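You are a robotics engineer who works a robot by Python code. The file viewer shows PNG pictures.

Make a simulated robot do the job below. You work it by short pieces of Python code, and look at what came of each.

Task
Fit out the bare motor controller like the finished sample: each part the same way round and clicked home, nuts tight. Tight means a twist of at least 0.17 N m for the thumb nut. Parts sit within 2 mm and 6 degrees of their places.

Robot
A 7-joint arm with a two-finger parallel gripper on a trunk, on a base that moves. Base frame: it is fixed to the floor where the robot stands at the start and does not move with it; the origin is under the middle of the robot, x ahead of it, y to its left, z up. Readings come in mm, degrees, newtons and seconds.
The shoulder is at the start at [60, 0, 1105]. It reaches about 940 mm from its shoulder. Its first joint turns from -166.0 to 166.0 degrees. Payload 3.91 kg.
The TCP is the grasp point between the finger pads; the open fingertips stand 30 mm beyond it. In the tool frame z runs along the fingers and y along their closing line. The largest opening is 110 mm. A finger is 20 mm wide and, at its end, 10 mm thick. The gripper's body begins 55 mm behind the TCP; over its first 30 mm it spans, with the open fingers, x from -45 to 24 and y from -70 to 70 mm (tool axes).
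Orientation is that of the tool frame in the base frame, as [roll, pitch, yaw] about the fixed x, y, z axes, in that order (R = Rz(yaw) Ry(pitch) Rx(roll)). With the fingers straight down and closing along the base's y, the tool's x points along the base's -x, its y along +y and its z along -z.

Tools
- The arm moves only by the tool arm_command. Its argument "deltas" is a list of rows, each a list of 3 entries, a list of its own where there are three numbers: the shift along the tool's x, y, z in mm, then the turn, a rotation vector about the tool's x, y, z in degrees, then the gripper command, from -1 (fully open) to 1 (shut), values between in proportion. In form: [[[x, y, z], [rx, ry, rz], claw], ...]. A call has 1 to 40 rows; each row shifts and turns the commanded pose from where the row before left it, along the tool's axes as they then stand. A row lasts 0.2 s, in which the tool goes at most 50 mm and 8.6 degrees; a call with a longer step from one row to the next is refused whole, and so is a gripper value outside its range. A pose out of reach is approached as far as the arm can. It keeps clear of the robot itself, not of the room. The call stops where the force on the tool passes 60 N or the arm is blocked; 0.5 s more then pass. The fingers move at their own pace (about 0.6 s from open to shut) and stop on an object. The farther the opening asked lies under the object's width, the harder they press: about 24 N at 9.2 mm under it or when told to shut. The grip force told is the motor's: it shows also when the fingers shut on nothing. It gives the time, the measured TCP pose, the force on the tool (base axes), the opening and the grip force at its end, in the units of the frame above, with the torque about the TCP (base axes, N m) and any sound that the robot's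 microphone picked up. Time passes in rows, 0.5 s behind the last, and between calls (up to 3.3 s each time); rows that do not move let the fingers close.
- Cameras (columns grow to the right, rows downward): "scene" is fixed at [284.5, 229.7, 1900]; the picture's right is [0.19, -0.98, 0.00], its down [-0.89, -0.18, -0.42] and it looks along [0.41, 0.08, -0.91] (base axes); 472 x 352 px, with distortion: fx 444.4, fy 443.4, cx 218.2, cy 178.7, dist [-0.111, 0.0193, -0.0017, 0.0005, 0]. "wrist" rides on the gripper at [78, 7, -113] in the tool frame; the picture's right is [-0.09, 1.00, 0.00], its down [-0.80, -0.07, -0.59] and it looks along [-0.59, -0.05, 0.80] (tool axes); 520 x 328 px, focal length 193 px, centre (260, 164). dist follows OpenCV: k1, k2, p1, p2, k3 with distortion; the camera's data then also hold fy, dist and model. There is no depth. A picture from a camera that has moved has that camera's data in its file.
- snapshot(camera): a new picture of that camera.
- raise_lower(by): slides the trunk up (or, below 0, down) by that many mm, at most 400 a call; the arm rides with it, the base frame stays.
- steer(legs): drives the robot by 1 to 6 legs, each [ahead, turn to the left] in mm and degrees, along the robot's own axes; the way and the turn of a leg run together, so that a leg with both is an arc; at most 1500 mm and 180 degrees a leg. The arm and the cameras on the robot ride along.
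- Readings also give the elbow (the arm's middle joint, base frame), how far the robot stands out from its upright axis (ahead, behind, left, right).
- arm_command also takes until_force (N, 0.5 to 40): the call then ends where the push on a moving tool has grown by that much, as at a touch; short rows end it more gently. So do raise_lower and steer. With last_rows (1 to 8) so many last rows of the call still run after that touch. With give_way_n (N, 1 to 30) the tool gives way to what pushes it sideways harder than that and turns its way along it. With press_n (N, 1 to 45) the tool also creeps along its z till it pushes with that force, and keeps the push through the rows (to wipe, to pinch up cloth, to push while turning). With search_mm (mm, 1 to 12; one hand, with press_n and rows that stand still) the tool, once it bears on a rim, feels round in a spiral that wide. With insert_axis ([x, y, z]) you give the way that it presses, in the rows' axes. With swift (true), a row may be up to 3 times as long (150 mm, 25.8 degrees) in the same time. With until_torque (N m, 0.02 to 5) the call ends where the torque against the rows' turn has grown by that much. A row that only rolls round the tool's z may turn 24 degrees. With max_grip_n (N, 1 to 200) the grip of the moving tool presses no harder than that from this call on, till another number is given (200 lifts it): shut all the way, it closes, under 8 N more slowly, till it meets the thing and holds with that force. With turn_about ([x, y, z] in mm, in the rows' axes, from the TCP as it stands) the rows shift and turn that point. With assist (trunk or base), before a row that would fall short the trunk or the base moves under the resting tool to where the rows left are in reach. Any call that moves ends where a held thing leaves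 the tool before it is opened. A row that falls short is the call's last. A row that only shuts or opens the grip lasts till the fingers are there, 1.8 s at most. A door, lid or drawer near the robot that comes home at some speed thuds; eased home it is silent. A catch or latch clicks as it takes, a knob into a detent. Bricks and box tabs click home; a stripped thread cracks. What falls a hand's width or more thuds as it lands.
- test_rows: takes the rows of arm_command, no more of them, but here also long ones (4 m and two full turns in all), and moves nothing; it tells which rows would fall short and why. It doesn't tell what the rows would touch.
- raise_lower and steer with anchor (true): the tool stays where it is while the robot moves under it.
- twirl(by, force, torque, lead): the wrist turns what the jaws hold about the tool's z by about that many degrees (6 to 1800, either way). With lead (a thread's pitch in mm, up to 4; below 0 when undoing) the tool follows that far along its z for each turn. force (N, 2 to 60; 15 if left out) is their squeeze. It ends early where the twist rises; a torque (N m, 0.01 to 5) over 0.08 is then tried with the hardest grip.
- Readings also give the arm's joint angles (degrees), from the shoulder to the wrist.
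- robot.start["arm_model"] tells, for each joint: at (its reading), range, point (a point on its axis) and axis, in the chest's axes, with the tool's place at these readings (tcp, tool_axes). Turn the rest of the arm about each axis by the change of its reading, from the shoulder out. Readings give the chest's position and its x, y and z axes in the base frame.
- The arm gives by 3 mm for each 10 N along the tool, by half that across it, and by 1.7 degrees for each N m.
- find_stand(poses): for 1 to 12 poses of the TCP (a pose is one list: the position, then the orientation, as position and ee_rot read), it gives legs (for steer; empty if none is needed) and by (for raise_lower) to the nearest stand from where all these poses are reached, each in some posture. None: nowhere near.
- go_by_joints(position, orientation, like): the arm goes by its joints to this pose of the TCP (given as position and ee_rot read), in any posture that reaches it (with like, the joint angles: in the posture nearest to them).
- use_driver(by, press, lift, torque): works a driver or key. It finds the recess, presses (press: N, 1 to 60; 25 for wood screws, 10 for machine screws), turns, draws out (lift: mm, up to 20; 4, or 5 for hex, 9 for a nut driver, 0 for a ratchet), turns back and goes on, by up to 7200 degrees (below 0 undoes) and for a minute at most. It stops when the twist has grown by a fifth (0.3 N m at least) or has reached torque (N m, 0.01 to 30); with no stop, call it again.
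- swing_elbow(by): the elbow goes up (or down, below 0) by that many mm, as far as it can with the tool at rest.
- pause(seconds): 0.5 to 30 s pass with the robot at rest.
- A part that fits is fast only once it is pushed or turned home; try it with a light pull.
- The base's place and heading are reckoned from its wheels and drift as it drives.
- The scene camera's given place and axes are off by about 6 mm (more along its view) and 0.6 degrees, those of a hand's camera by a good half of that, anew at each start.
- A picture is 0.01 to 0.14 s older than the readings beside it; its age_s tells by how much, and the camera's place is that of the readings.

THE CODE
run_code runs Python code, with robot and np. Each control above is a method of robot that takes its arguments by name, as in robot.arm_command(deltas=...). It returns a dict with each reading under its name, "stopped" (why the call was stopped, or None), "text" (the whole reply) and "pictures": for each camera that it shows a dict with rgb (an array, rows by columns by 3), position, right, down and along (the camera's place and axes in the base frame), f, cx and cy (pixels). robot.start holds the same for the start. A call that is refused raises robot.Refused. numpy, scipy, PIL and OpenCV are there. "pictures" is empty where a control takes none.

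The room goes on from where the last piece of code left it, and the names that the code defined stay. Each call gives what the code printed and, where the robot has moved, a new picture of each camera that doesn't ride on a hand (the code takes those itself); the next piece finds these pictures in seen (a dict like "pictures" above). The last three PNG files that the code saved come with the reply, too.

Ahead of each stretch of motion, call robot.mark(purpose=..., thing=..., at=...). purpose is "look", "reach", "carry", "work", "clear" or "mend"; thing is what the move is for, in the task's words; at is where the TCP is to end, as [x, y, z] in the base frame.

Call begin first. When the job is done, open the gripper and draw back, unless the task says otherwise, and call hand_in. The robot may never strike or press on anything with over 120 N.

Request:
begin()

```text
The code runs in /workdir/runs/start0.
clock: 0.0
position: [408.7, -50.8, 1129.8]
ee_rot: [-180.0, 0.0, 179.9]
force: [0.0, -0.9, 0.0]
moment: [0.0, -0.01, 0.01]
gripper_width: 109.7
finger_force: 0.0
joint angles: [6.1, -0.6, -2.3, 122.0, 0.0, 58.5, -8.4]
elbow: [93.7, -2.9, 1484.9]
trunk travel left (down, up): [-550.0, 60.0]
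robot x, y, heading: [1.5, -1.8, -0.0]
stands out: [457.0, 250.0, 258.0, 258.0]
chest position: [0.1, -0.6, 1105.9]
chest axes: [[1.0, 0.0, 0.0], [0.0, 1.0, -0.0001], [0.0, 0.0001, 1.0]]
at 0 s; pictures: scene
```

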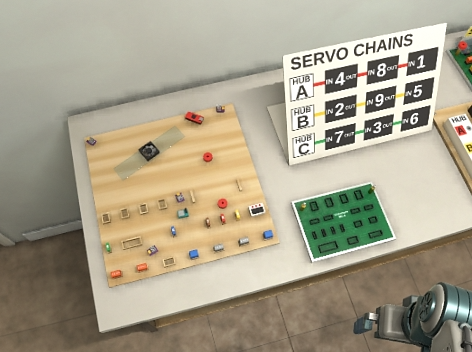

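```python
from PIL import Image
import cv2, json
print(robot.start.keys())
for k,v in robot.start.items():
    if k!='pictures': print(k, v)
p=robot.start['pictures']
print(p.keys())
for k,v in p['scene'].items():
    if k!='rgb': print(k,v)
def save(rgb,name,s=3,box=None):
    im=Image.fromarray(np.asarray(rgb).astype(np.uint8))
    if box: im=im.crop(box)
    im=im.resize((int(im.width*s),int(im.height*s)),Image.BICUBIC); im.save(name)
save(p['scene']['rgb'],'s.png',3)
w=robot.snapshot(camera='wrist')
print(w.keys())
for k,v in w['pictures']['wrist'].items():
    if k!='rgb': print(k,v)
save(w['pictures']['wrist']['rgb'],'w.png',3)
```

```text
dict_keys(['stopped', 'text', 'clock', 'position', 'ee_rot', 'force', 'moment', 'gripper_width', 'finger_force', 'joint angles', 'elbow', 'trunk travel left (down, up)', 'robot x, y, heading', 'stands out', 'chest position', 'chest axes', 'pictures', 'arm_model'])
stopped None
text clock: 0.0
position: [408.7, -50.8, 1129.8]
ee_rot: [-180.0, 0.0, 179.9]
force: [0.0, -0.9, 0.0]
moment: [0.0, -0.01, 0.01]
gripper_width: 109.7
finger_force: 0.0
joint angles: [6.1, -0.6, -2.3, 122.0, 0.0, 58.5, -8.4]
elbow: [93.7, -2.9, 1484.9]
trunk travel left (down, up): [-550.0, 60.0]
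robot x, y, heading: [1.5, -1.8, -0.0]
stands out: [457.0, 250.0, 258.0, 258.0]
chest position: [0.1, -0.6, 1105.9]
chest axes: [[1.0, 0.0, 0.0], [0.0, 1.0, -0.0001], [0.0, 0.0001, 1.0]]
clock 0.0
position [408.7, -50.8, 1129.8]
ee_rot [-180.0, 0.0, 179.9]
force [0.0, -0.9, 0.0]
moment [0.0, -0.01, 0.01]
gripper_width 109.7
finger_force 0.0
joint angles [6.1, -0.6, -2.3, 122.0, 0.0, 58.5, -8.4]
elbow [93.7, -2.9, 1484.9]
trunk travel left (down, up) [-550.0, 60.0]
robot x, y, heading [1.5, -1.8, -0.0]
stands out [457.0, 250.0, 258.0, 258.0]
chest position [0.1, -0.6, 1105.9]
chest axes [[1.0, 0.0, 0.0], [0.0, 1.0, -0.0001], [0.0, 0.0001, 1.0]]
arm_model {'at': [6.12, -0.55, -2.25, 122.04, -0.03, 58.51, -8.36], 'range': [[-164.0, 164.0], [-84.0, 118.0], [-147.0, 147.0], [2.0, 147.0], [-164.0, 164.0], [-115.0, 115.0], [-172.0, 172.0]], 'point': [[60.0, -0.1, -159.9], [60.0, -0.1, 0.1], [58.9, 0.0, 114.1], [93.7, -5.2, 380.4], [207.7, -22.0, 354.1], [408.5, -51.5, 229.8], [408.5, -51.5, 159.8]], 'axis': [[0.0, 0.0001, -1.0], [0.1066, 0.9943, 0.0001], [-0.0096, 0.001, 1.0], [0.1456, 0.9893, 0.0004], [0.8437, -0.1239, -0.5223], [0.1454, 0.9894, 0.0], [0.0, 0.0, -1.0]], 'slides': [False, False, False, False, False, False, False], 'tcp': [408.5, -51.5, 24.8], 'tool_axes': [[-1.0, 0.0, 0.0], [0.0, 1.0, 0.0], [0.0, 0.0, -1.0]]}
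dict_keys(['scene', 'wrist'])
position [ 284.5  229.7 1900. ]
right [ 0.1931 -0.9812  0.    ]
down [-0.8923 -0.1756 -0.416 ]
along [ 0.4082  0.0803 -0.9094]
f 444.4
cx 218.2
cy 178.7
fy 443.4
dist [-0.111   0.0193 -0.0017  0.0005  0.    ]
model radial
age_s 0.097
dict_keys(['stopped', 'text', 'taken', 'pictures'])
position [ 330.3  -45.  1242.3]
right [8.820e-02 9.961e-01 3.000e-04]
down [ 0.8008 -0.0711  0.5946]
along [ 0.5923 -0.0522 -0.8039]
f 193.1
cx 260.0
cy 164.0
age_s 0.09
at 0 s; pictures: s.png, w.png
```

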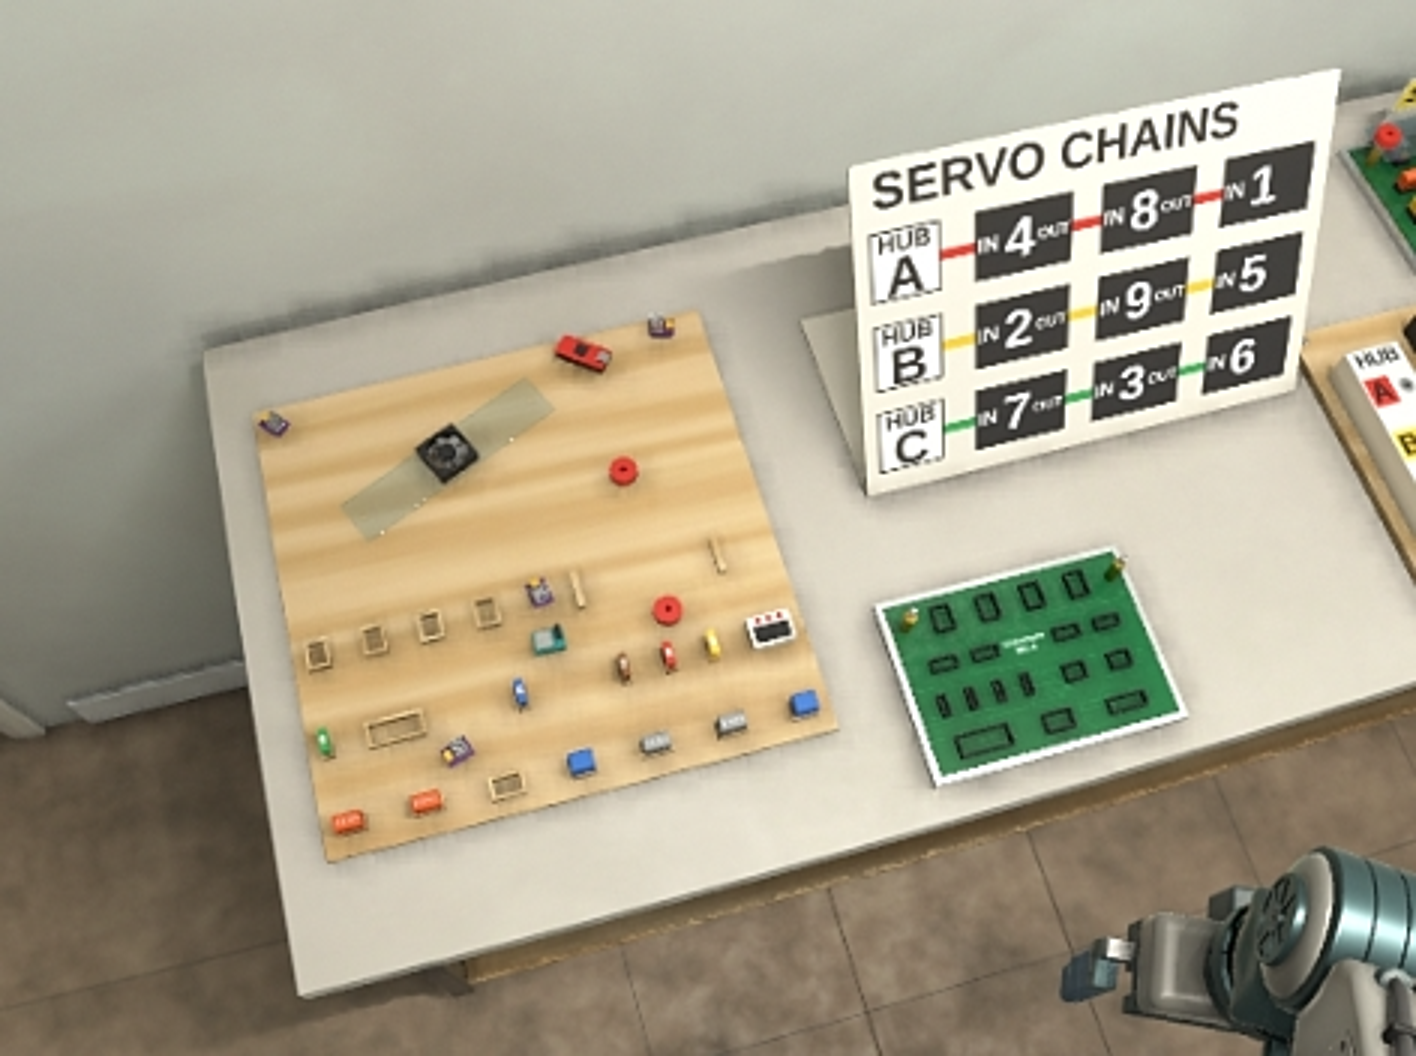

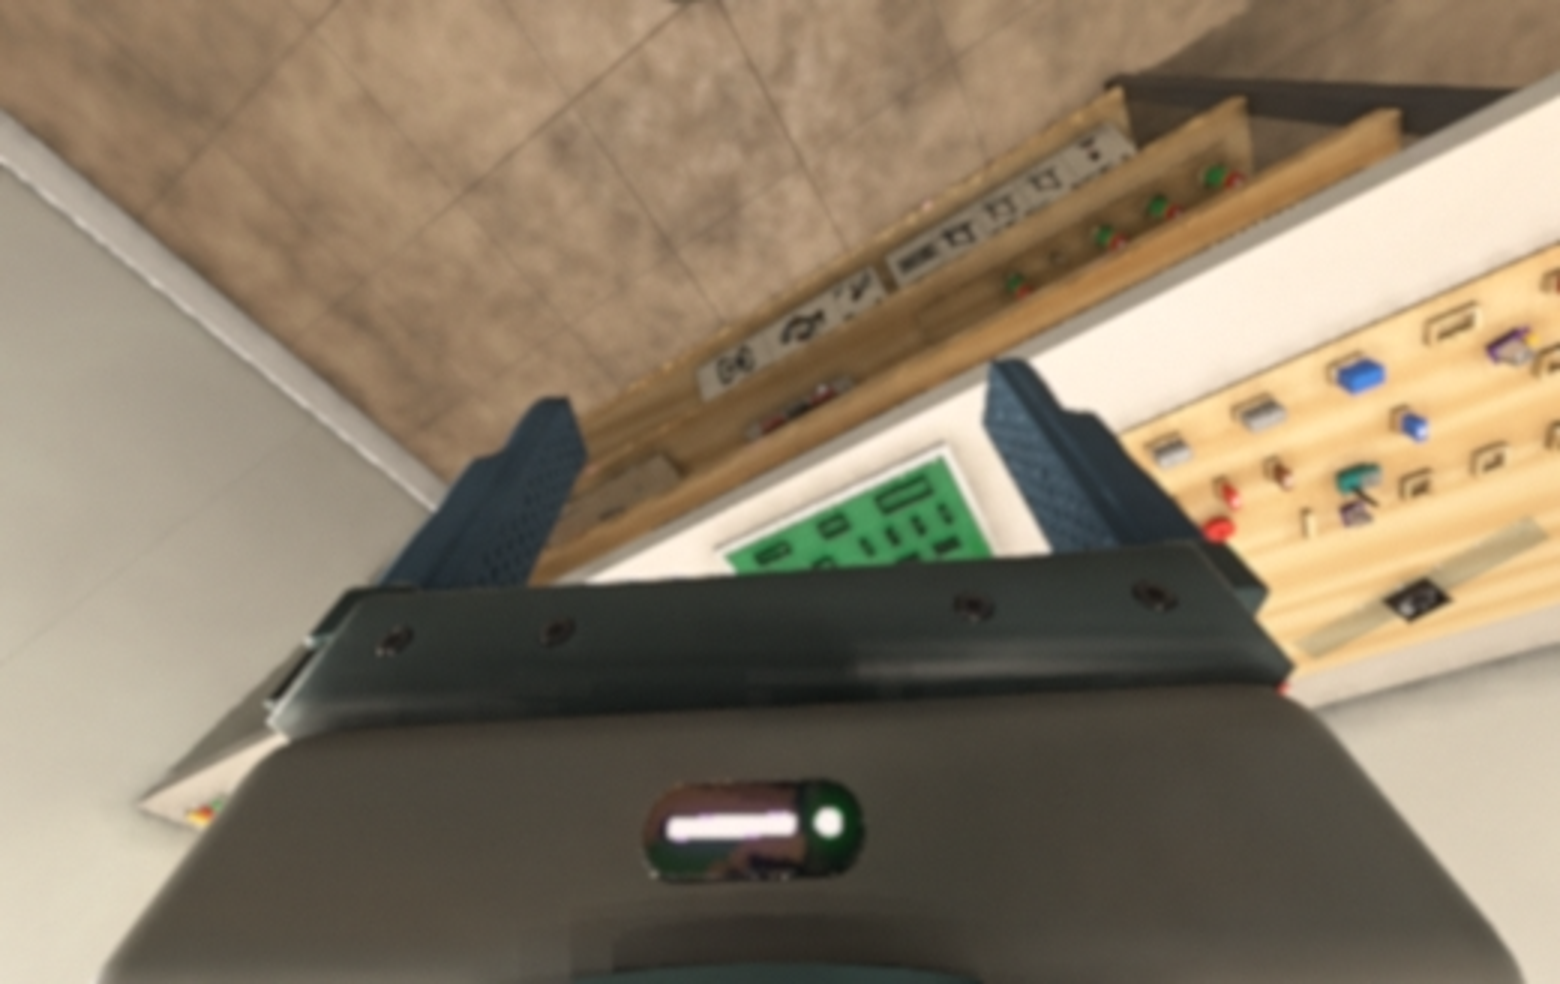

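```python
from scipy.spatial.transform import Rotation as Rot
S0=p['scene']; W0=w['pictures']['wrist']
def ray(c,u,v):
    fy=c.get('fy',c['f'])
    if 'dist' in c and c['dist'] is not None:
        K=np.array([[c['f'],0,c['cx']],[0,fy,c['cy']],[0,0,1.]])
        x,y=cv2.undistortPoints(np.array([[[u,v]]],float),K,np.array(c['dist'],float))[0,0]
    else: x,y=(u-c['cx'])/c['f'],(v-c['cy'])/fy
    d=x*np.array(c['right'])+y*np.array(c['down'])+np.array(c['along'])
    return np.array(c['position'],float), d/np.linalg.norm(d)
def onz(c,u,v,z):
    o,d=ray(c,u,v); return o+d*(z-o[2])/d[2]
def proj(c,P):
    P=np.atleast_2d(np.array(P,float))-np.array(c['position'])
    x=P@np.array(c['right']);y=P@np.array(c['down']);z=P@np.array(c['along'])
    x=x/z;y=y/z
    if 'dist' in c and c['dist'] is not None:
        k1,k2,p1,p2,k3=c['dist']; r2=x*x+y*y; k=1+k1*r2+k2*r2**2+k3*r2**3
        x,y=x*k+2*p1*x*y+p2*(r2+2*x*x), y*k+p1*(r2+2*y*y)+2*p2*x*y
    return np.stack([c['cx']+c['f']*x,c['cy']+c.get('fy',c['f'])*y],1)
def tri(obs):
    A=np.zeros((3,3));b=np.zeros(3)
    for c,u,v in obs:
        o,d=ray(c,u,v);M=np.eye(3)-np.outer(d,d);A+=M;b+=M@o
    P=np.linalg.solve(A,b)
    return P,[np.round(proj(c,P)[0]-[u,v],1) for c,u,v in obs]
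for a,b in [((937,785),(945,445)),((1187,714),(718,548)),((581,762),(1360,376)),((446,452),(1417,599)),((667,609),(1218,528)),((507,785),(1452,324))]:
    print(tri([(S0,a[0]/3-.5,a[1]/3-.5),(W0,b[0]/3-.5,b[1]/3-.5)]))
save(S0['rgb'],'a.png',7,(75,95,290,295))
save(S0['rgb'],'b.png',10,(280,170,410,270))
save(S0['rgb'],'c.png',10,(400,10,472,200))
```

```text
(array([580.73533642,  60.33809533, 856.23987557]), [array([-0.5,  0.5]), array([-0.4,  0.6])])
(array([ 681.74206247, -138.70484766,  845.91096011]), [array([-1.9,  0.3]), array([-1.5,  0.9])])
(array([541.72790851, 341.88322976, 868.47011228]), [array([-0.4,  0.7]), array([-0.5,  0.8])])
(array([795.13288834, 522.28257919, 858.27617404]), [array([-0.8,  0.9]), array([-0.8,  0.9])])
(array([686.54996277, 301.36119932, 858.13158519]), [array([-0.7,  0.8]), array([-0.7,  0.9])])
(array([514.02925283, 396.94722333, 857.01212077]), [array([-0.4,  0.9]), array([-0.7,  1.1])])
at 0 s; pictures: a.png, b.png, c.png
```

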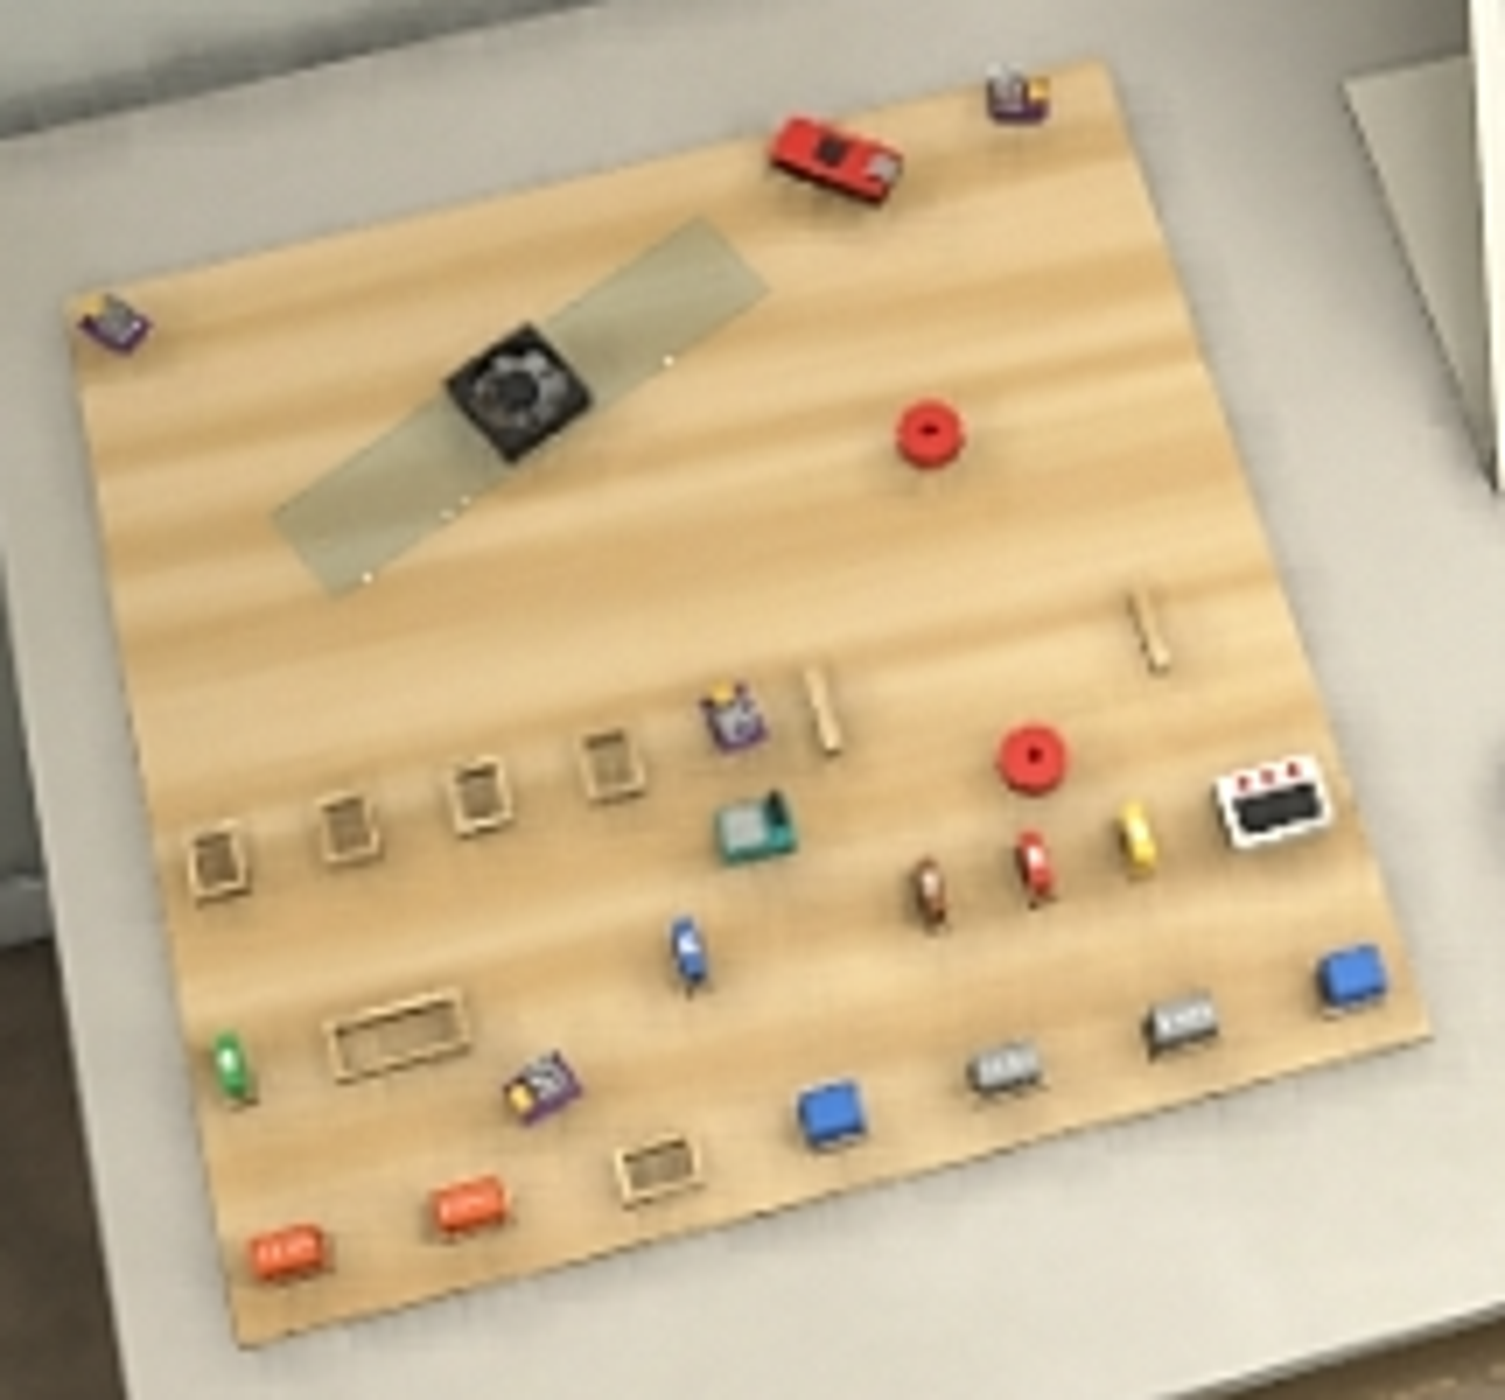

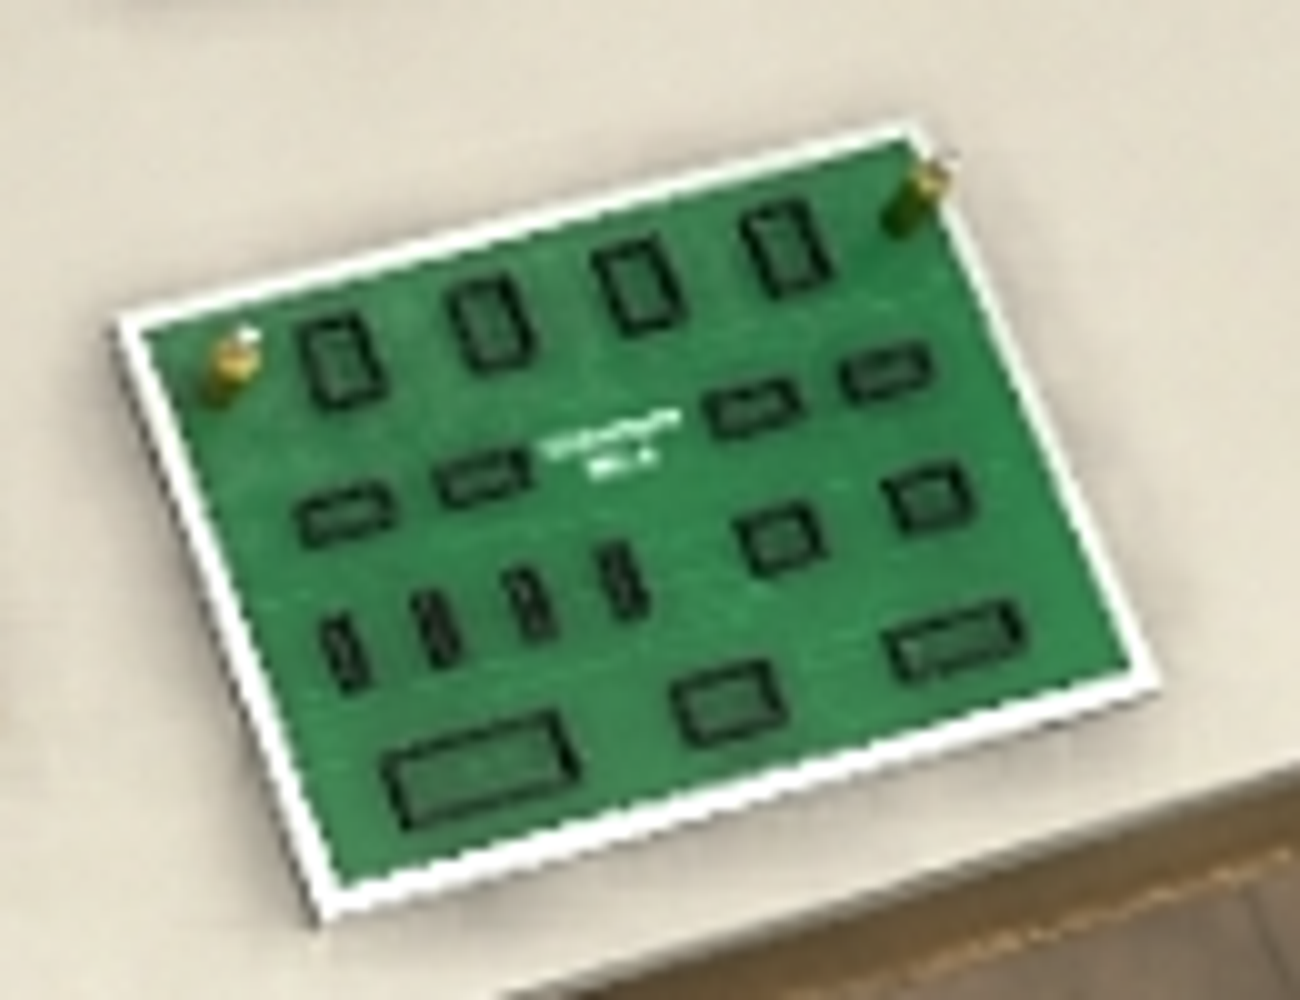

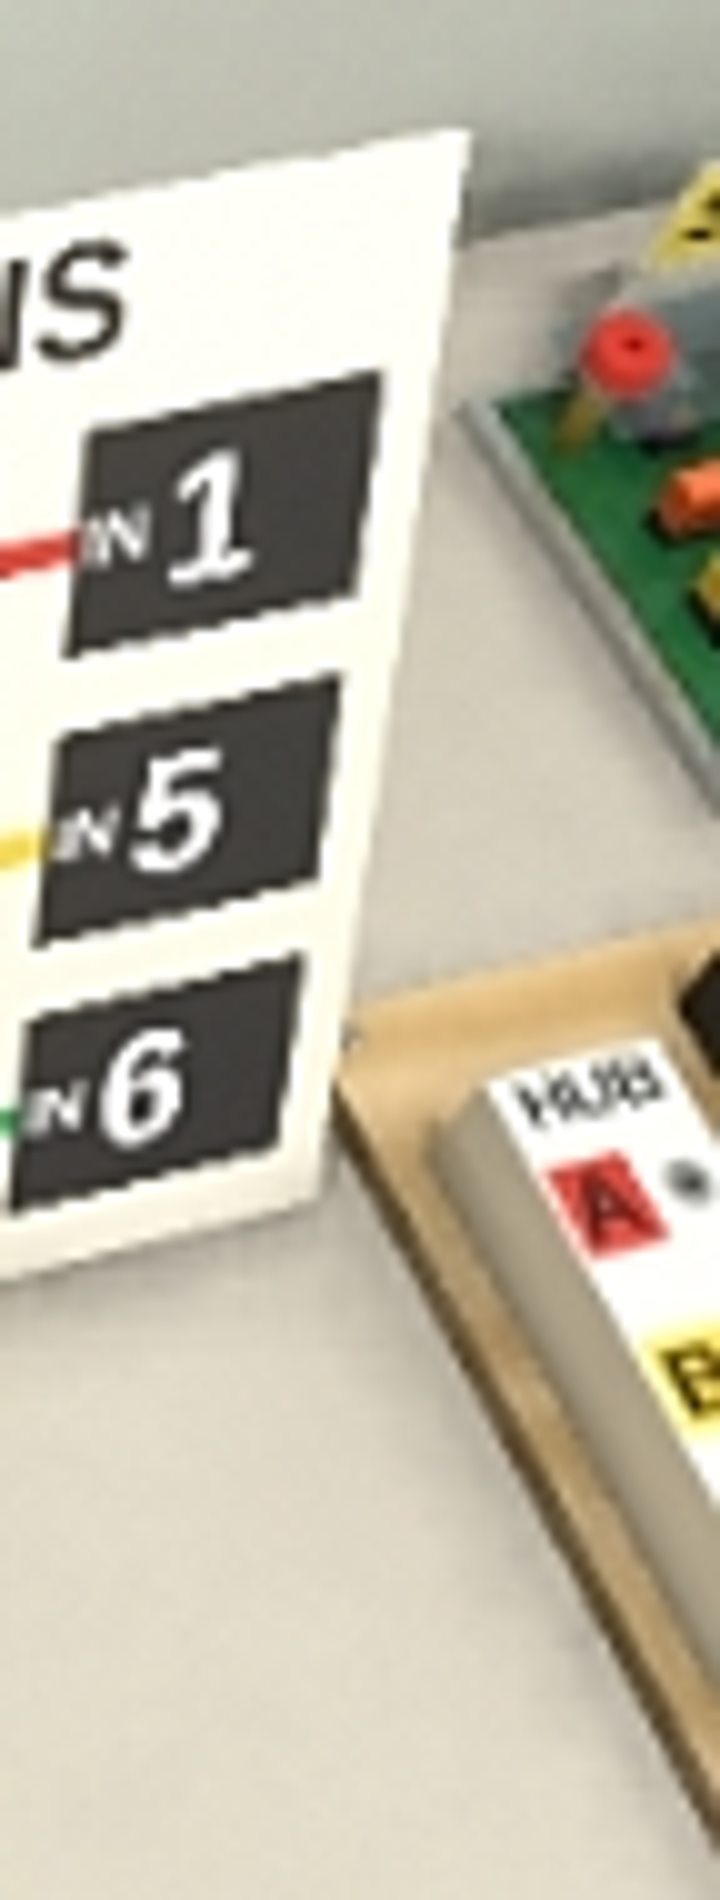

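```python
def ortho(c,z,cen,half,res=1.0,ang=0,img=None):
    # picture: up = direction ang (deg) in base, right = ang-90
    a=np.radians(ang); up=np.array([np.cos(a),np.sin(a)]); rt=np.array([np.sin(a),-np.cos(a)])
    hx,hy=half
    U,V=np.meshgrid(np.arange(-hx,hx,res),np.arange(-hy,hy,res))
    XY=np.array(cen[:2])+U[...,None]*rt-V[...,None]*up
    P=np.concatenate([XY,np.full(U.shape+(1,),z)],-1).reshape(-1,3)
    uv=proj(c,P).reshape(U.shape+(2,)).astype(np.float32)
    bad=((P-np.array(c['position']))@np.array(c['along'])).reshape(U.shape)<1
    uv[bad]=-10
    return cv2.remap(np.asarray(c['rgb'] if img is None else img).astype(np.uint8),uv[...,0],uv[...,1],cv2.INTER_CUBIC)
def sp(u,v,z=850): return np.round(onz(S0,u/3-.5,v/3-.5,z),1)
for n,(u,v) in dict(tabNL=(300,995),tabFL=(205,352),tabNR=(1414,682),tabFR=(1400,88),matNL=(328,861),matNR=(838,729),matFL=(253,411),matFR=(700,311),signL=(868,494),signR=(1297,391),sampFL=(1340,153),samp2=(1414,270),hub=(1302,335),hub2=(1414,570)).items(): print(n,sp(u,v))
for z in (950,1000,1050,1100): print(z,sp(850,167,z),sp(1340,70,z))
o=ortho(S0,850,(750,50),(750,450),1.0,0)
o=o.copy()
for x in range(300,1201,100):
    cv2.line(o,(0,450-(x-750)),(1500,450-(x-750)),(255,0,0),1); cv2.putText(o,str(x),(2,450-(x-750)-2),0,.5,(0,0,255))
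for y in range(-700,801,100):
    cv2.line(o,(750-(y-50),0),(750-(y-50),900),(255,0,0),1); cv2.putText(o,str(y),(750-(y-50),12),0,.5,(0,0,255))
save(o,'a.png',1)
```

```text
tabNL [325.4 514.8 850. ]
tabFL [862.3 775.6 850. ]
tabNR [ 746.6 -339.9  850. ]
tabFR [1436.4 -364.1  850. ]
matNL [429.4 522.3 850. ]
matNR [615.5 143.5 850. ]
matFL [809.7 709.4 850. ]
matFR [994.6 327.3 850. ]
signL [833.4 147.3 850. ]
signR [1019.9 -238.   850. ]
sampFL [1326.  -291.7  850. ]
samp2 [1189.1 -362.   850. ]
hub [1085.  -244.2  850. ]
hub2 [ 853.8 -343.8  850. ]
950 [1108.7  212.4  950. ] [1336.  -247.5  950. ]
1000 [1065.3  213.3 1000. ] [1280.7 -222.4 1000. ]
1050 [1021.9  214.3 1050. ] [1225.3 -197.3 1050. ]
1100 [ 978.6  215.2 1100. ] [1170.  -172.1 1100. ]
at 0 s; pictures: a.png
```

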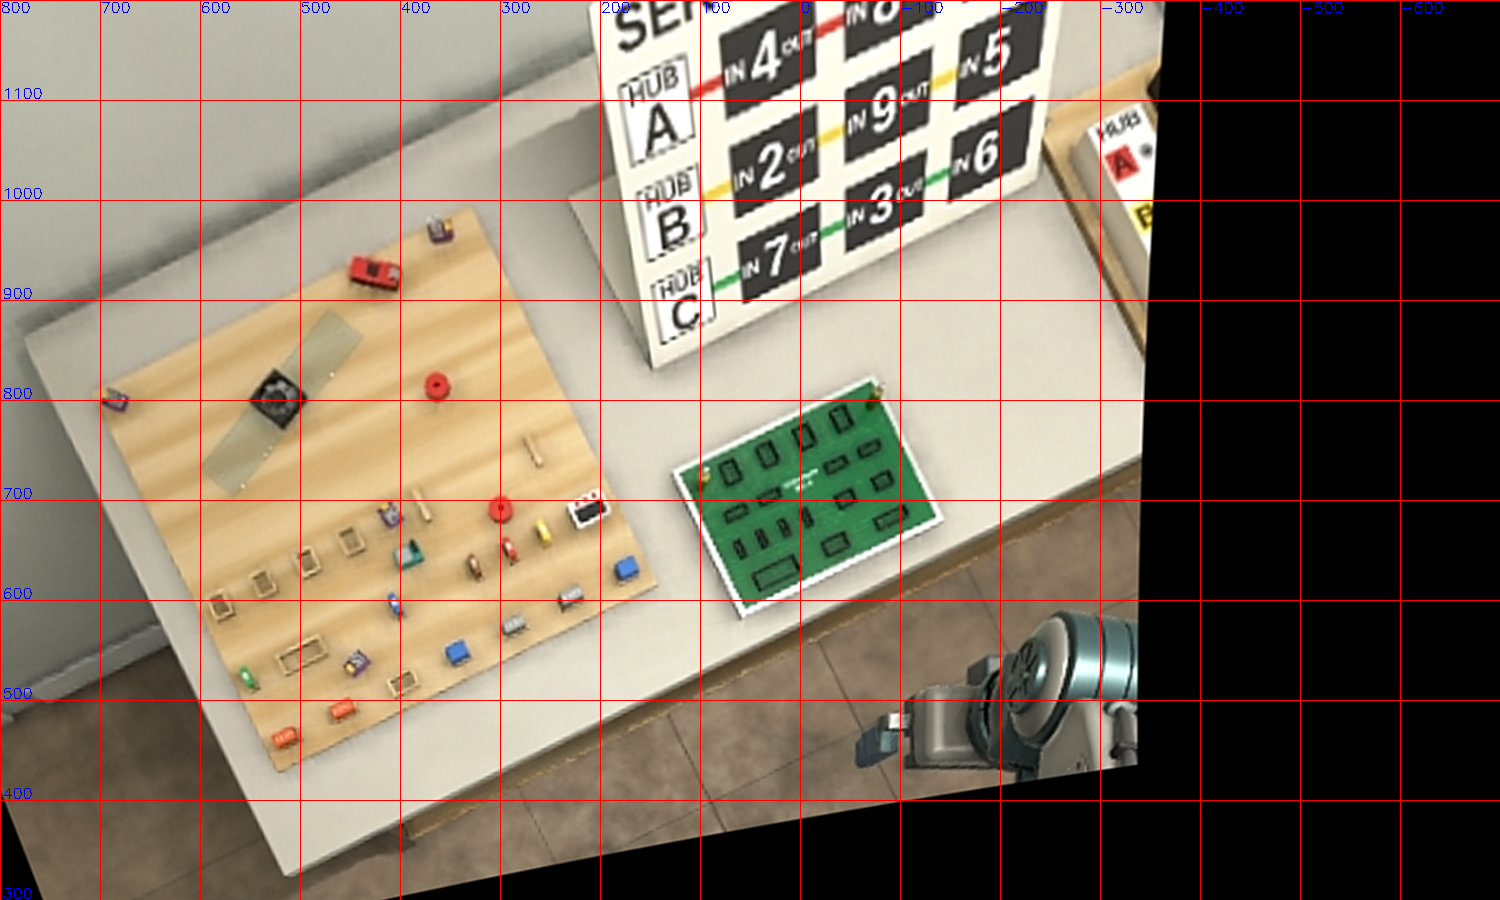

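```python
TA=26.1
def uv(P):
    a=np.radians(TA);P=np.array(P,float);return np.round([P[0]*np.cos(a)+P[1]*np.sin(a),-P[0]*np.sin(a)+P[1]*np.cos(a)]+list(P[2:]),1)
def xy(u,v,*z):
    a=np.radians(TA);return np.array([u*np.cos(a)-v*np.sin(a),u*np.sin(a)+v*np.cos(a)]+list(z))
print('leg foot',uv(onz(W0,1112/3,80/3,0)))
for n,(a,b) in dict(sh1=(1120,90),sh2=(1243,98),sh3=(1395,110)).items():
    print(n,[uv(onz(W0,a/3,b/3,z)) for z in (100,200,300,400,500,600)])
print('scene shelf',[uv(onz(S0,470/3,980/3,z)) for z in (100,300,400,500,600)])
print('edge',[uv(onz(W0,a/3,b/3,850)) for a,b in [(1555,100),(1035,362),(590,580)]])
print('edge low',[uv(onz(W0,a/3,b/3,820)) for a,b in [(1555,78)]])
pts=dict(d1=(273,422),d2=(661,325),mcu=(584,352),fan=(446,452),nut1=(623,470),nut2=(667,609),cap=(347,821),fuseg=(324,742))
for n,(a,b) in pts.items(): print(n,uv(sp(a,b,868)))
for n,(a,b) in dict(NL=(937,785),NR=(1187,714),FL=(874,605),FR=(1115,547)).items(): print(n,uv(sp(a,b,858)))
poses=[list(sp(a,b,868)[:2])+[890,180,0,180+TA] for a,b in pts.values()]+[list(sp(1187,714)[:2])+[890,180,0,180+TA]]
poses=[[float(x) for x in q] for q in poses]
try:
    r=robot.find_stand(poses=poses); print(r)
except Exception as e: print(e)
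try:
    r=robot.find_stand(poses=[[float(x) for x in list(xy(985,-955))+[970,180,0,180+TA]]]); print(r)
except Exception as e: print(e)
```

```text
leg foot [597.1 299.3   0. ]
sh1 [array([591.7, 268.4, 100. ]), array([564.1, 228.7, 200. ]), array([536.6, 188.9, 300. ]), array([509. , 149.1, 400. ]), array([481.4, 109.4, 500. ]), array([453.9,  69.6, 600. ])]
sh2 [array([706.7, 437.9, 100. ]), array([669.1, 383.3, 200. ]), array([631.5, 328.7, 300. ]), array([593.8, 274.1, 400. ]), array([556.2, 219.5, 500. ]), array([518.5, 164.9, 600. ])]
sh3 [array([854.5, 650.6, 100. ]), array([803.9, 577.4, 200. ]), array([753.4, 504.2, 300. ]), array([702.8, 431. , 400. ]), array([652.2, 357.8, 500. ]), array([601.6, 284.5, 600. ])]
scene shelf [array([596.6, 266.5, 100. ]), array([569.9, 245.9, 300. ]), array([556.6, 235.6, 400. ]), array([543.3, 225.3, 500. ]), array([529.9, 215. , 600. ])]
edge [array([516.2, 178.3, 850. ]), array([ 520.6, -117.7,  850. ]), array([ 520.7, -543.8,  850. ])]
edge low [array([520.8, 204.4, 820. ])]
d1 [1011.3  261.3  868. ]
d2 [1019.8 -100.8  868. ]
mcu [1009.6  -25.5  868. ]
fan [940.5 116.3 868. ]
nut1 [882.8 -29.7 868. ]
nut2 [747.1 -32.7 868. ]
cap [638.4 256.7 868. ]
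fuseg [706.5 263.7 868. ]
NL [ 548.6 -202.5  858. ]
NR [ 548.5 -423.8  858. ]
FL [ 709.1 -203.2  858. ]
FR [ 705.3 -424.2  858. ]
{'stopped': None, 'text': 'legs: [[0.0, 45.0], [318.2, 0.0], [0.0, -15.0]]\nby: 0.0', 'legs': [[0.0, 45.0], [318.2, 0.0], [0.0, -15.0]], 'by': 0.0, 'pictures': {}}
{'stopped': None, 'text': 'legs: [[0.0, -45.0], [954.6, 0.0], [0.0, 75.0]]\nby: 0.0', 'legs': [[0.0, -45.0], [954.6, 0.0], [0.0, 75.0]], 'by': 0.0, 'pictures': {}}
at 0 s; pictures: scene
```

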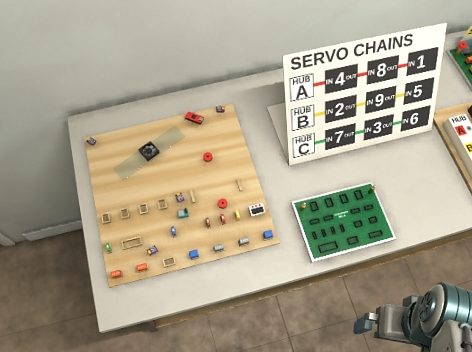

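```python
save(W0['rgb'],'a.png',6,(150,0,330,60))
for z in (0,50,150,250,350): print(z,onz(W0,230,1.5,z),onz(W0,100,0,z),onz(W0,400,0,z))
print(robot.start['arm_model'])
import inspect
print([m for m in dir(robot) if not m.startswith('_')])
```

```text
0 [ 239.52945778 -185.12524611    0.        ] [ 177.6139376  -820.44599497    0.        ] [307.63689932 648.32588989   0.        ]
50 [ 243.18278396 -179.4854954    50.        ] [ 183.75923513 -789.23590099   50.        ] [308.54904215 620.42095992  50.        ]
150 [ 250.48943631 -168.20599399  150.        ] [ 196.04983018 -726.81571303  150.        ] [310.37332781 564.6111     150.        ]
250 [ 257.79608867 -156.92649257  250.        ] [ 208.34042524 -664.39552508  250.        ] [312.19761346 508.80124007 250.        ]
350 [ 265.10274102 -145.64699115  350.        ] [ 220.6310203  -601.97533712  350.        ] [314.02189911 452.99138014 350.        ]
{'at': [6.12, -0.55, -2.25, 122.04, -0.03, 58.51, -8.36], 'range': [[-164.0, 164.0], [-84.0, 118.0], [-147.0, 147.0], [2.0, 147.0], [-164.0, 164.0], [-115.0, 115.0], [-172.0, 172.0]], 'point': [[60.0, -0.1, -159.9], [60.0, -0.1, 0.1], [58.9, 0.0, 114.1], [93.7, -5.2, 380.4], [207.7, -22.0, 354.1], [408.5, -51.5, 229.8], [408.5, -51.5, 159.8]], 'axis': [[0.0, 0.0001, -1.0], [0.1066, 0.9943, 0.0001], [-0.0096, 0.001, 1.0], [0.1456, 0.9893, 0.0004], [0.8437, -0.1239, -0.5223], [0.1454, 0.9894, 0.0], [0.0, 0.0, -1.0]], 'slides': [False, False, False, False, False, False, False], 'tcp': [408.5, -51.5, 24.8], 'tool_axes': [[-1.0, 0.0, 0.0], [0.0, 1.0, 0.0], [0.0, 0.0, -1.0]]}
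['Refused', 'start']
at 0 s; pictures: a.png
```

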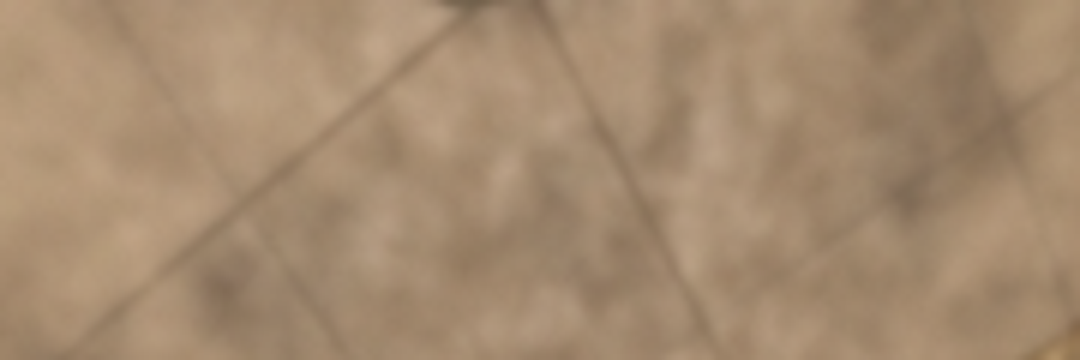

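```python
print('wall',uv(onz(W0,2,115/3,0)),uv(onz(W0,440/3,490/3,0)))
LOG=[]
st={}
def upd(r):
    global st
    if 'position' in r: st=r
    LOG.append({k:v for k,v in r.items() if k!='pictures'})
    return r
def show(r):
    print(r['text'])
def snap(cam='wrist'):
    return robot.snapshot(camera=cam)['pictures'][cam]
upd(robot.start)
robot.mark(purpose='look',thing='finished sample',at=[float(x) for x in xy(310,-1305,1130).round()])
r=upd(robot.steer(legs=[[0,-48.7],[930,0]])); show(r)
W1=snap(); save(W1['rgb'],'w.png',3)
```

```text
wall [ -380.2 -1416.2     0. ] [  589.5 -1431.3     0. ]
clock: 6.9
position: [826.2, -1063.3, 1128.9]
ee_rot: [179.9, -0.1, 129.5]
force: [0.1, 0.1, 0.4]
moment: [0.02, -0.02, -0.03]
gripper_width: 109.7
finger_force: 0.1
joint angles: [6.1, -0.6, -2.2, 122.1, 0.0, 58.6, -8.3]
elbow: [657.8, -789.7, 1484.9]
trunk travel left (down, up): [-550.0, 60.0]
robot x, y, heading: [603.7, -712.2, -50.4]
stands out: [458.0, 252.0, 258.0, 258.0]
chest position: [606.3, -715.2, 1105.0]
chest axes: [[0.6368, -0.7711, -0.0006], [0.7711, 0.6368, -0.0001], [0.0004, -0.0004, 1.0]]
at 7 s; pictures: scene, w.png
```

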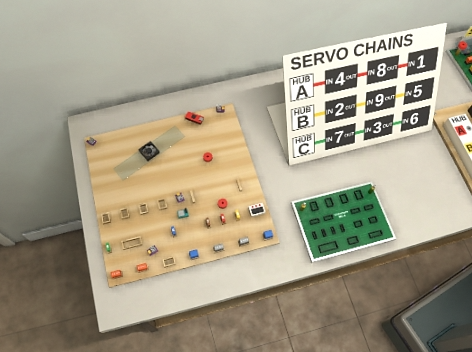

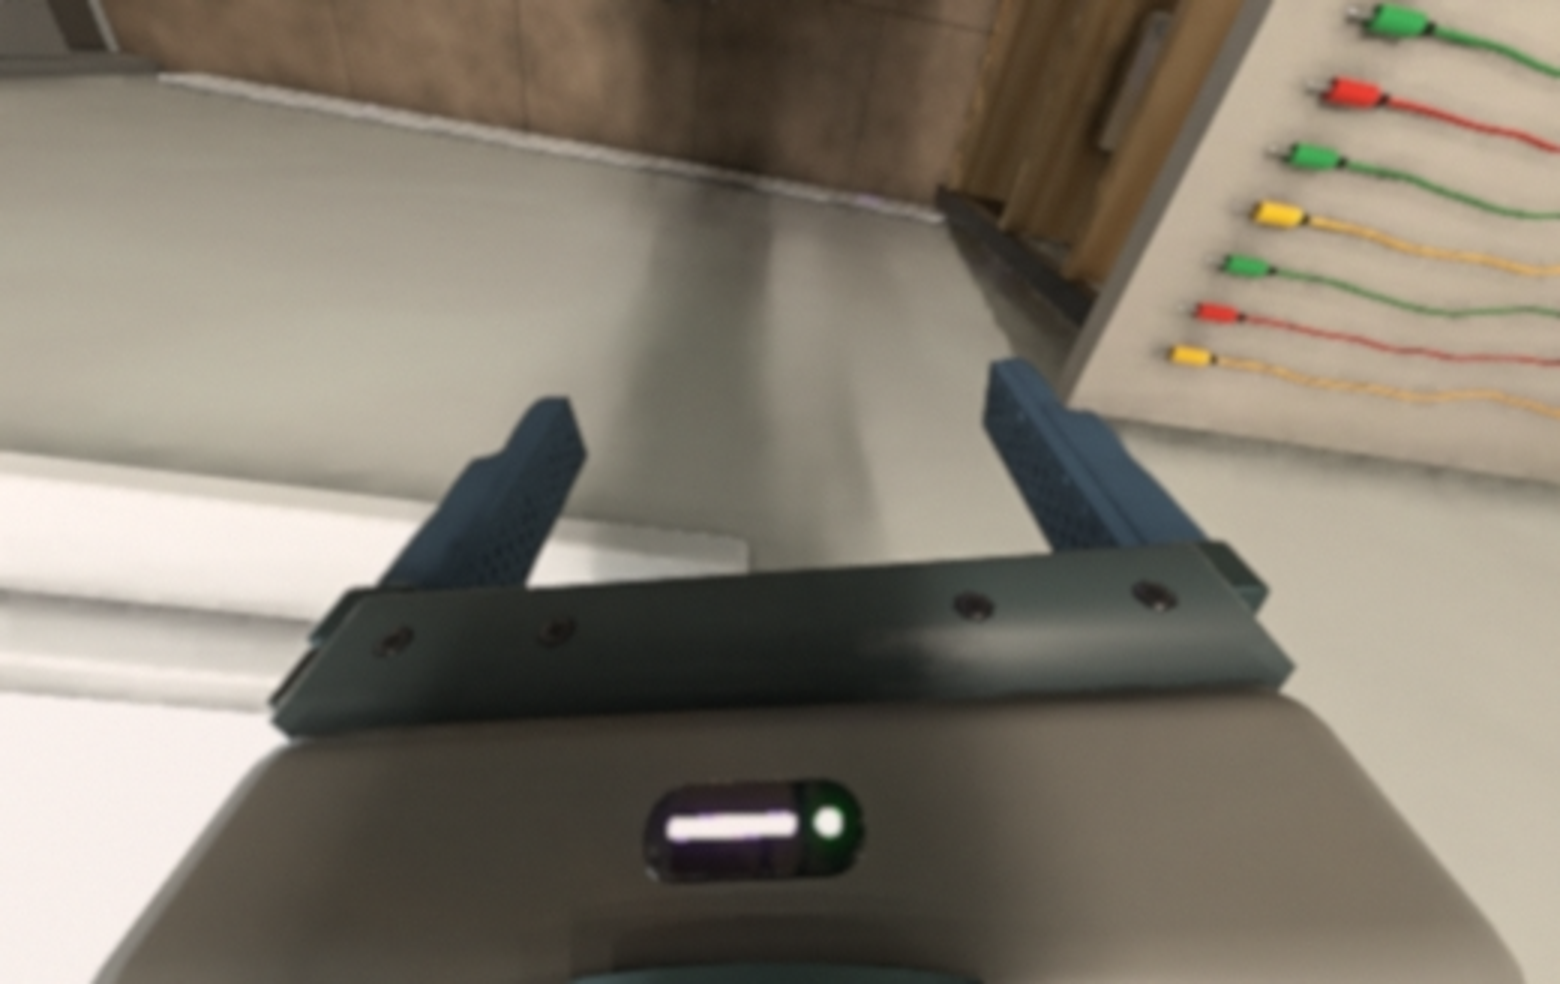

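```python
from scipy.spatial.transform import Slerp
def Rof(e): return Rot.from_euler('xyz',e,degrees=True)
def Rdown(yaw,tilt=0):  # yaw: base direction in which the camera looks (tool -x); tilt>0: fingers lean that way
    return Rot.from_euler('z',yaw,degrees=True)*Rot.from_euler('y',-tilt,degrees=True)*Rof([180,0,180])
def cur(): return np.array(st['position'],float),Rof(st['ee_rot'])
G=[-1.0]
def gw(wd): return float(np.clip(1-2*wd/110.,-1,1))
def rows_from(P,R,poses,grips):
    rows=[]
    for (p2,R2),g in zip(poses,grips):
        d=R.inv().apply(p2-P); rv=(R.inv()*R2).as_rotvec(degrees=True)
        rows.append([[round(float(x),3) for x in d],[round(float(x),3) for x in rv],round(float(g),4)])
        P,R=p2,R2
    return rows
def plan(pts,Rend=None,g=None,vmax=44,wmax=7.8,blend=30,rspan=(0,1),gspan=(0,1),start=None,nmin=2):
    P0,R0=start or cur()
    if Rend is None: Rend=R0
    pts=[P0]+[np.array(q,float) for q in pts]
    # polyline with rounded corners
    path=[pts[0]]
    for i in range(1,len(pts)-1):
        a,b,c=pts[i-1],pts[i],pts[i+1]
        bl=blend[i-1] if hasattr(blend,'__len__') else blend
        la,lc=np.linalg.norm(a-b),np.linalg.norm(c-b)
        if la<1e-6 or lc<1e-6: continue
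        A=b+(a-b)/la*min(bl,la*(.5 if i>1 else .9));C=b+(c-b)/lc*min(bl,lc*(.5 if i<len(pts)-2 else .9))
        for t in np.linspace(0,1,12): path.append((1-t)**2*A+2*t*(1-t)*b+t*t*C)
    path.append(pts[-1]); path=np.array(path)
    s=np.r_[0,np.cumsum(np.linalg.norm(np.diff(path,axis=0),axis=1)+1e-9)]; L=s[-1]
    rv=(R0.inv()*Rend).as_rotvec(degrees=True); A=np.linalg.norm(rv)
    for n in range(nmin,200):
        v=np.minimum(1,np.minimum((np.arange(n)+.8)/2.2,(n-np.arange(n)-.4)/2.6)); f=np.cumsum(v)/v.sum()
        fr=np.clip((f-rspan[0])/(rspan[1]-rspan[0]),0,1)
        if np.diff(np.r_[0,f]).max()*L<=vmax and np.diff(np.r_[0,fr]).max()*A<=wmax: break
    poses=[(np.array([np.interp(a*L,s,path[:,k]) for k in range(3)]),R0*Rot.from_rotvec(rv*b,degrees=True)) for a,b in zip(f,fr)]
    g0=G[0]; g1=g0 if g is None else g
    grips=[g1 if a>=gspan[0] else g0 for a in f]
    return rows_from(P0,R0,poses,grips)
def run(rows,**kw):
    for i in range(0,len(rows),40):
        r=upd(robot.arm_command(deltas=rows[i:i+40],**kw)); G[0]=rows[i:i+40][-1][2]
        if r['stopped']: break
    return r
def brief(r):
    print('t',r['clock'],'p',r['position'],'rot',r['ee_rot'],'F',r['force'],'M',r['moment'],'w',r['gripper_width'],'gf',r['finger_force'],'| stop:',r['stopped'],'| snd:',r.get('sound'))
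def mark(purpose,thing,at): robot.mark(purpose=purpose,thing=thing,at=[round(float(x),1) for x in at])
rows=plan([xy(560,-1120,1130),xy(840,-955,1080)],Rdown(TA),blend=150)
print(len(rows)); t=robot.test_rows(deltas=rows); print(t['text'])
mark('look','finished sample',xy(840,-955,1080))
r=run(rows); show(r)
W2=snap(); save(W2['rgb'][::-1,::-1],'w.png',3)
```

```text
18
every row is in reach
clock: 11.7
position: [1172.2, -487.3, 1079.2]
ee_rot: [-179.9, -0.2, -153.6]
force: [0.4, 0.3, 0.0]
moment: [0.03, 0.02, 0.03]
gripper_width: 109.7
finger_force: 0.0
joint angles: [-56.2, 41.6, 36.7, 75.8, -25.0, 70.8, 17.3]
elbow: [915.1, -712.6, 1368.7]
joints allow a turn about the tool's z of: [200.0, -210.0]
trunk travel left (down, up): [-550.0, 60.0]
robot x, y, heading: [603.3, -711.8, -50.4]
stands out: [264.0, 251.0, 630.0, 258.0]
chest position: [604.7, -714.7, 1105.3]
chest axes: [[0.637, -0.7709, 0.0], [0.7709, 0.637, -0.0001], [0.0001, 0.0001, 1.0]]
at 12 s; pictures: scene, w.png
```

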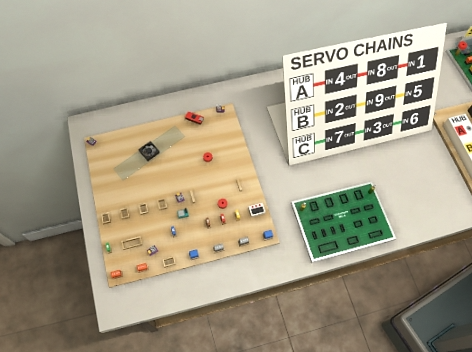

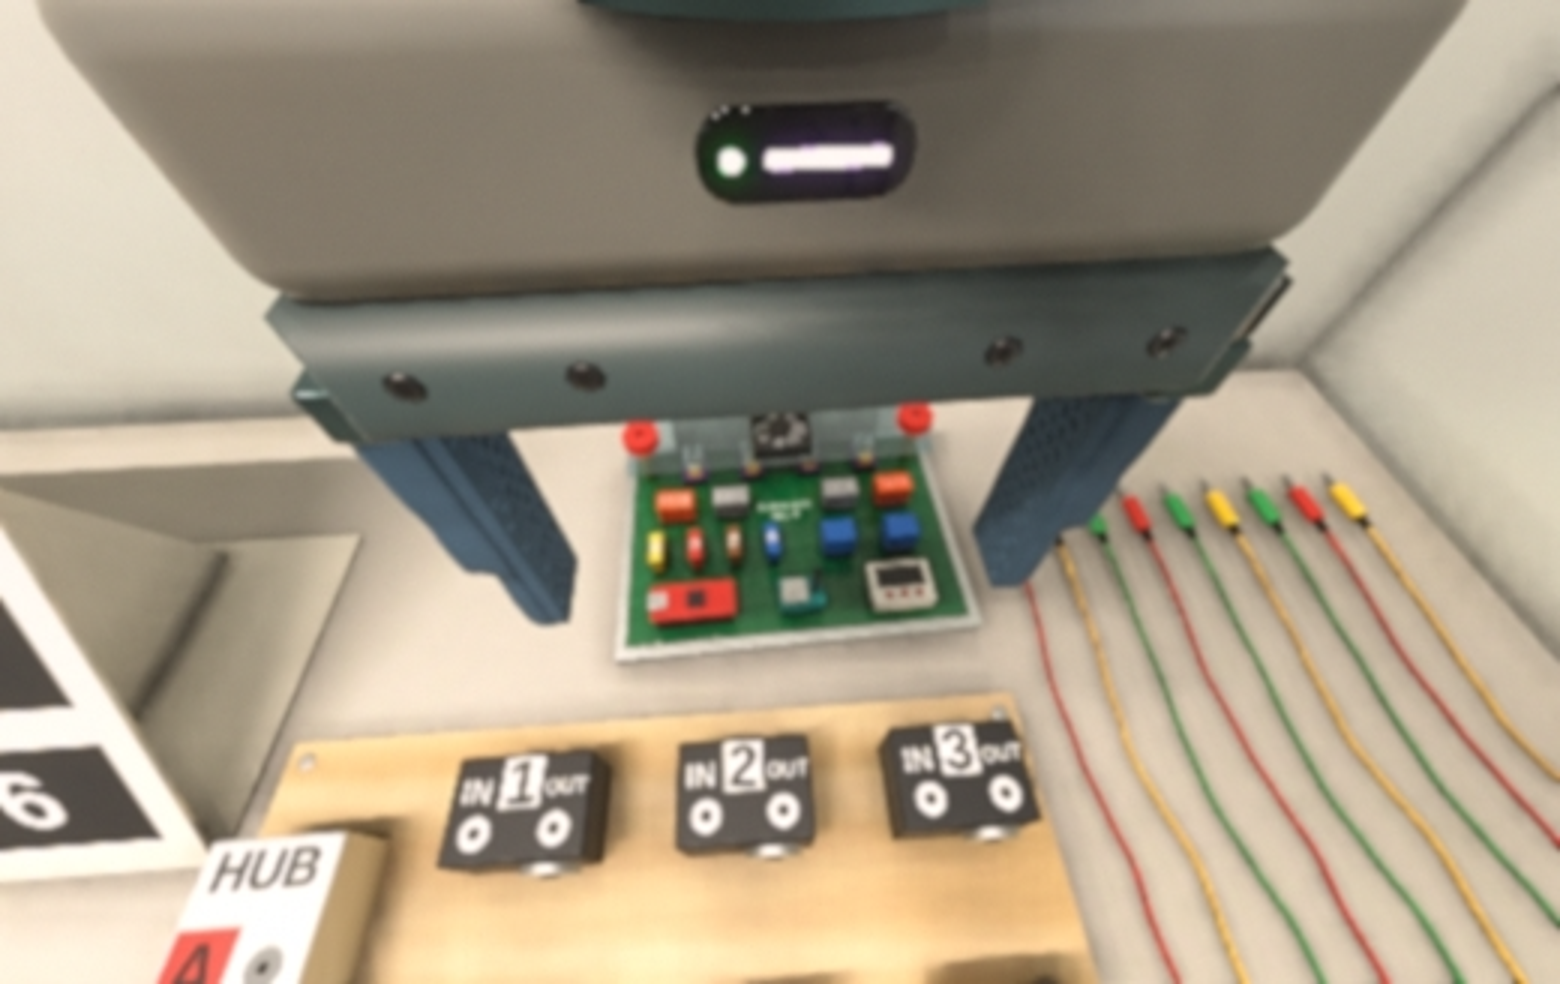

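```python
def fl(c,a,b,s=3): return (520-a/s-.5,328-b/s-.5)
for a,b in [(616,659),(981,627),(640,437),(914,417)]:
    print(uv(onz(W2,*fl(W2,a,b),858)),uv(onz(W2,*fl(W2,a,b),900)))
T=xy(955,-958,945)
rows=plan([T],Rdown(TA,10))
t=robot.test_rows(deltas=rows); print(t['text'])
save(W2['rgb'][::-1,::-1],'w.png',10,(195,125,335,225))
```

```text
[ 889.9 -861.8  858. ] [ 873.6 -872.4  900. ]
[  891.6 -1082.7   858. ] [  875.1 -1065.6   900. ]
[1064.8 -865.9  858. ] [1026.6 -876.   900. ]
[ 1068.3 -1080.8   858. ] [ 1029.7 -1064.    900. ]
every row is in reach
at 12 s; pictures: scene, w.png
```

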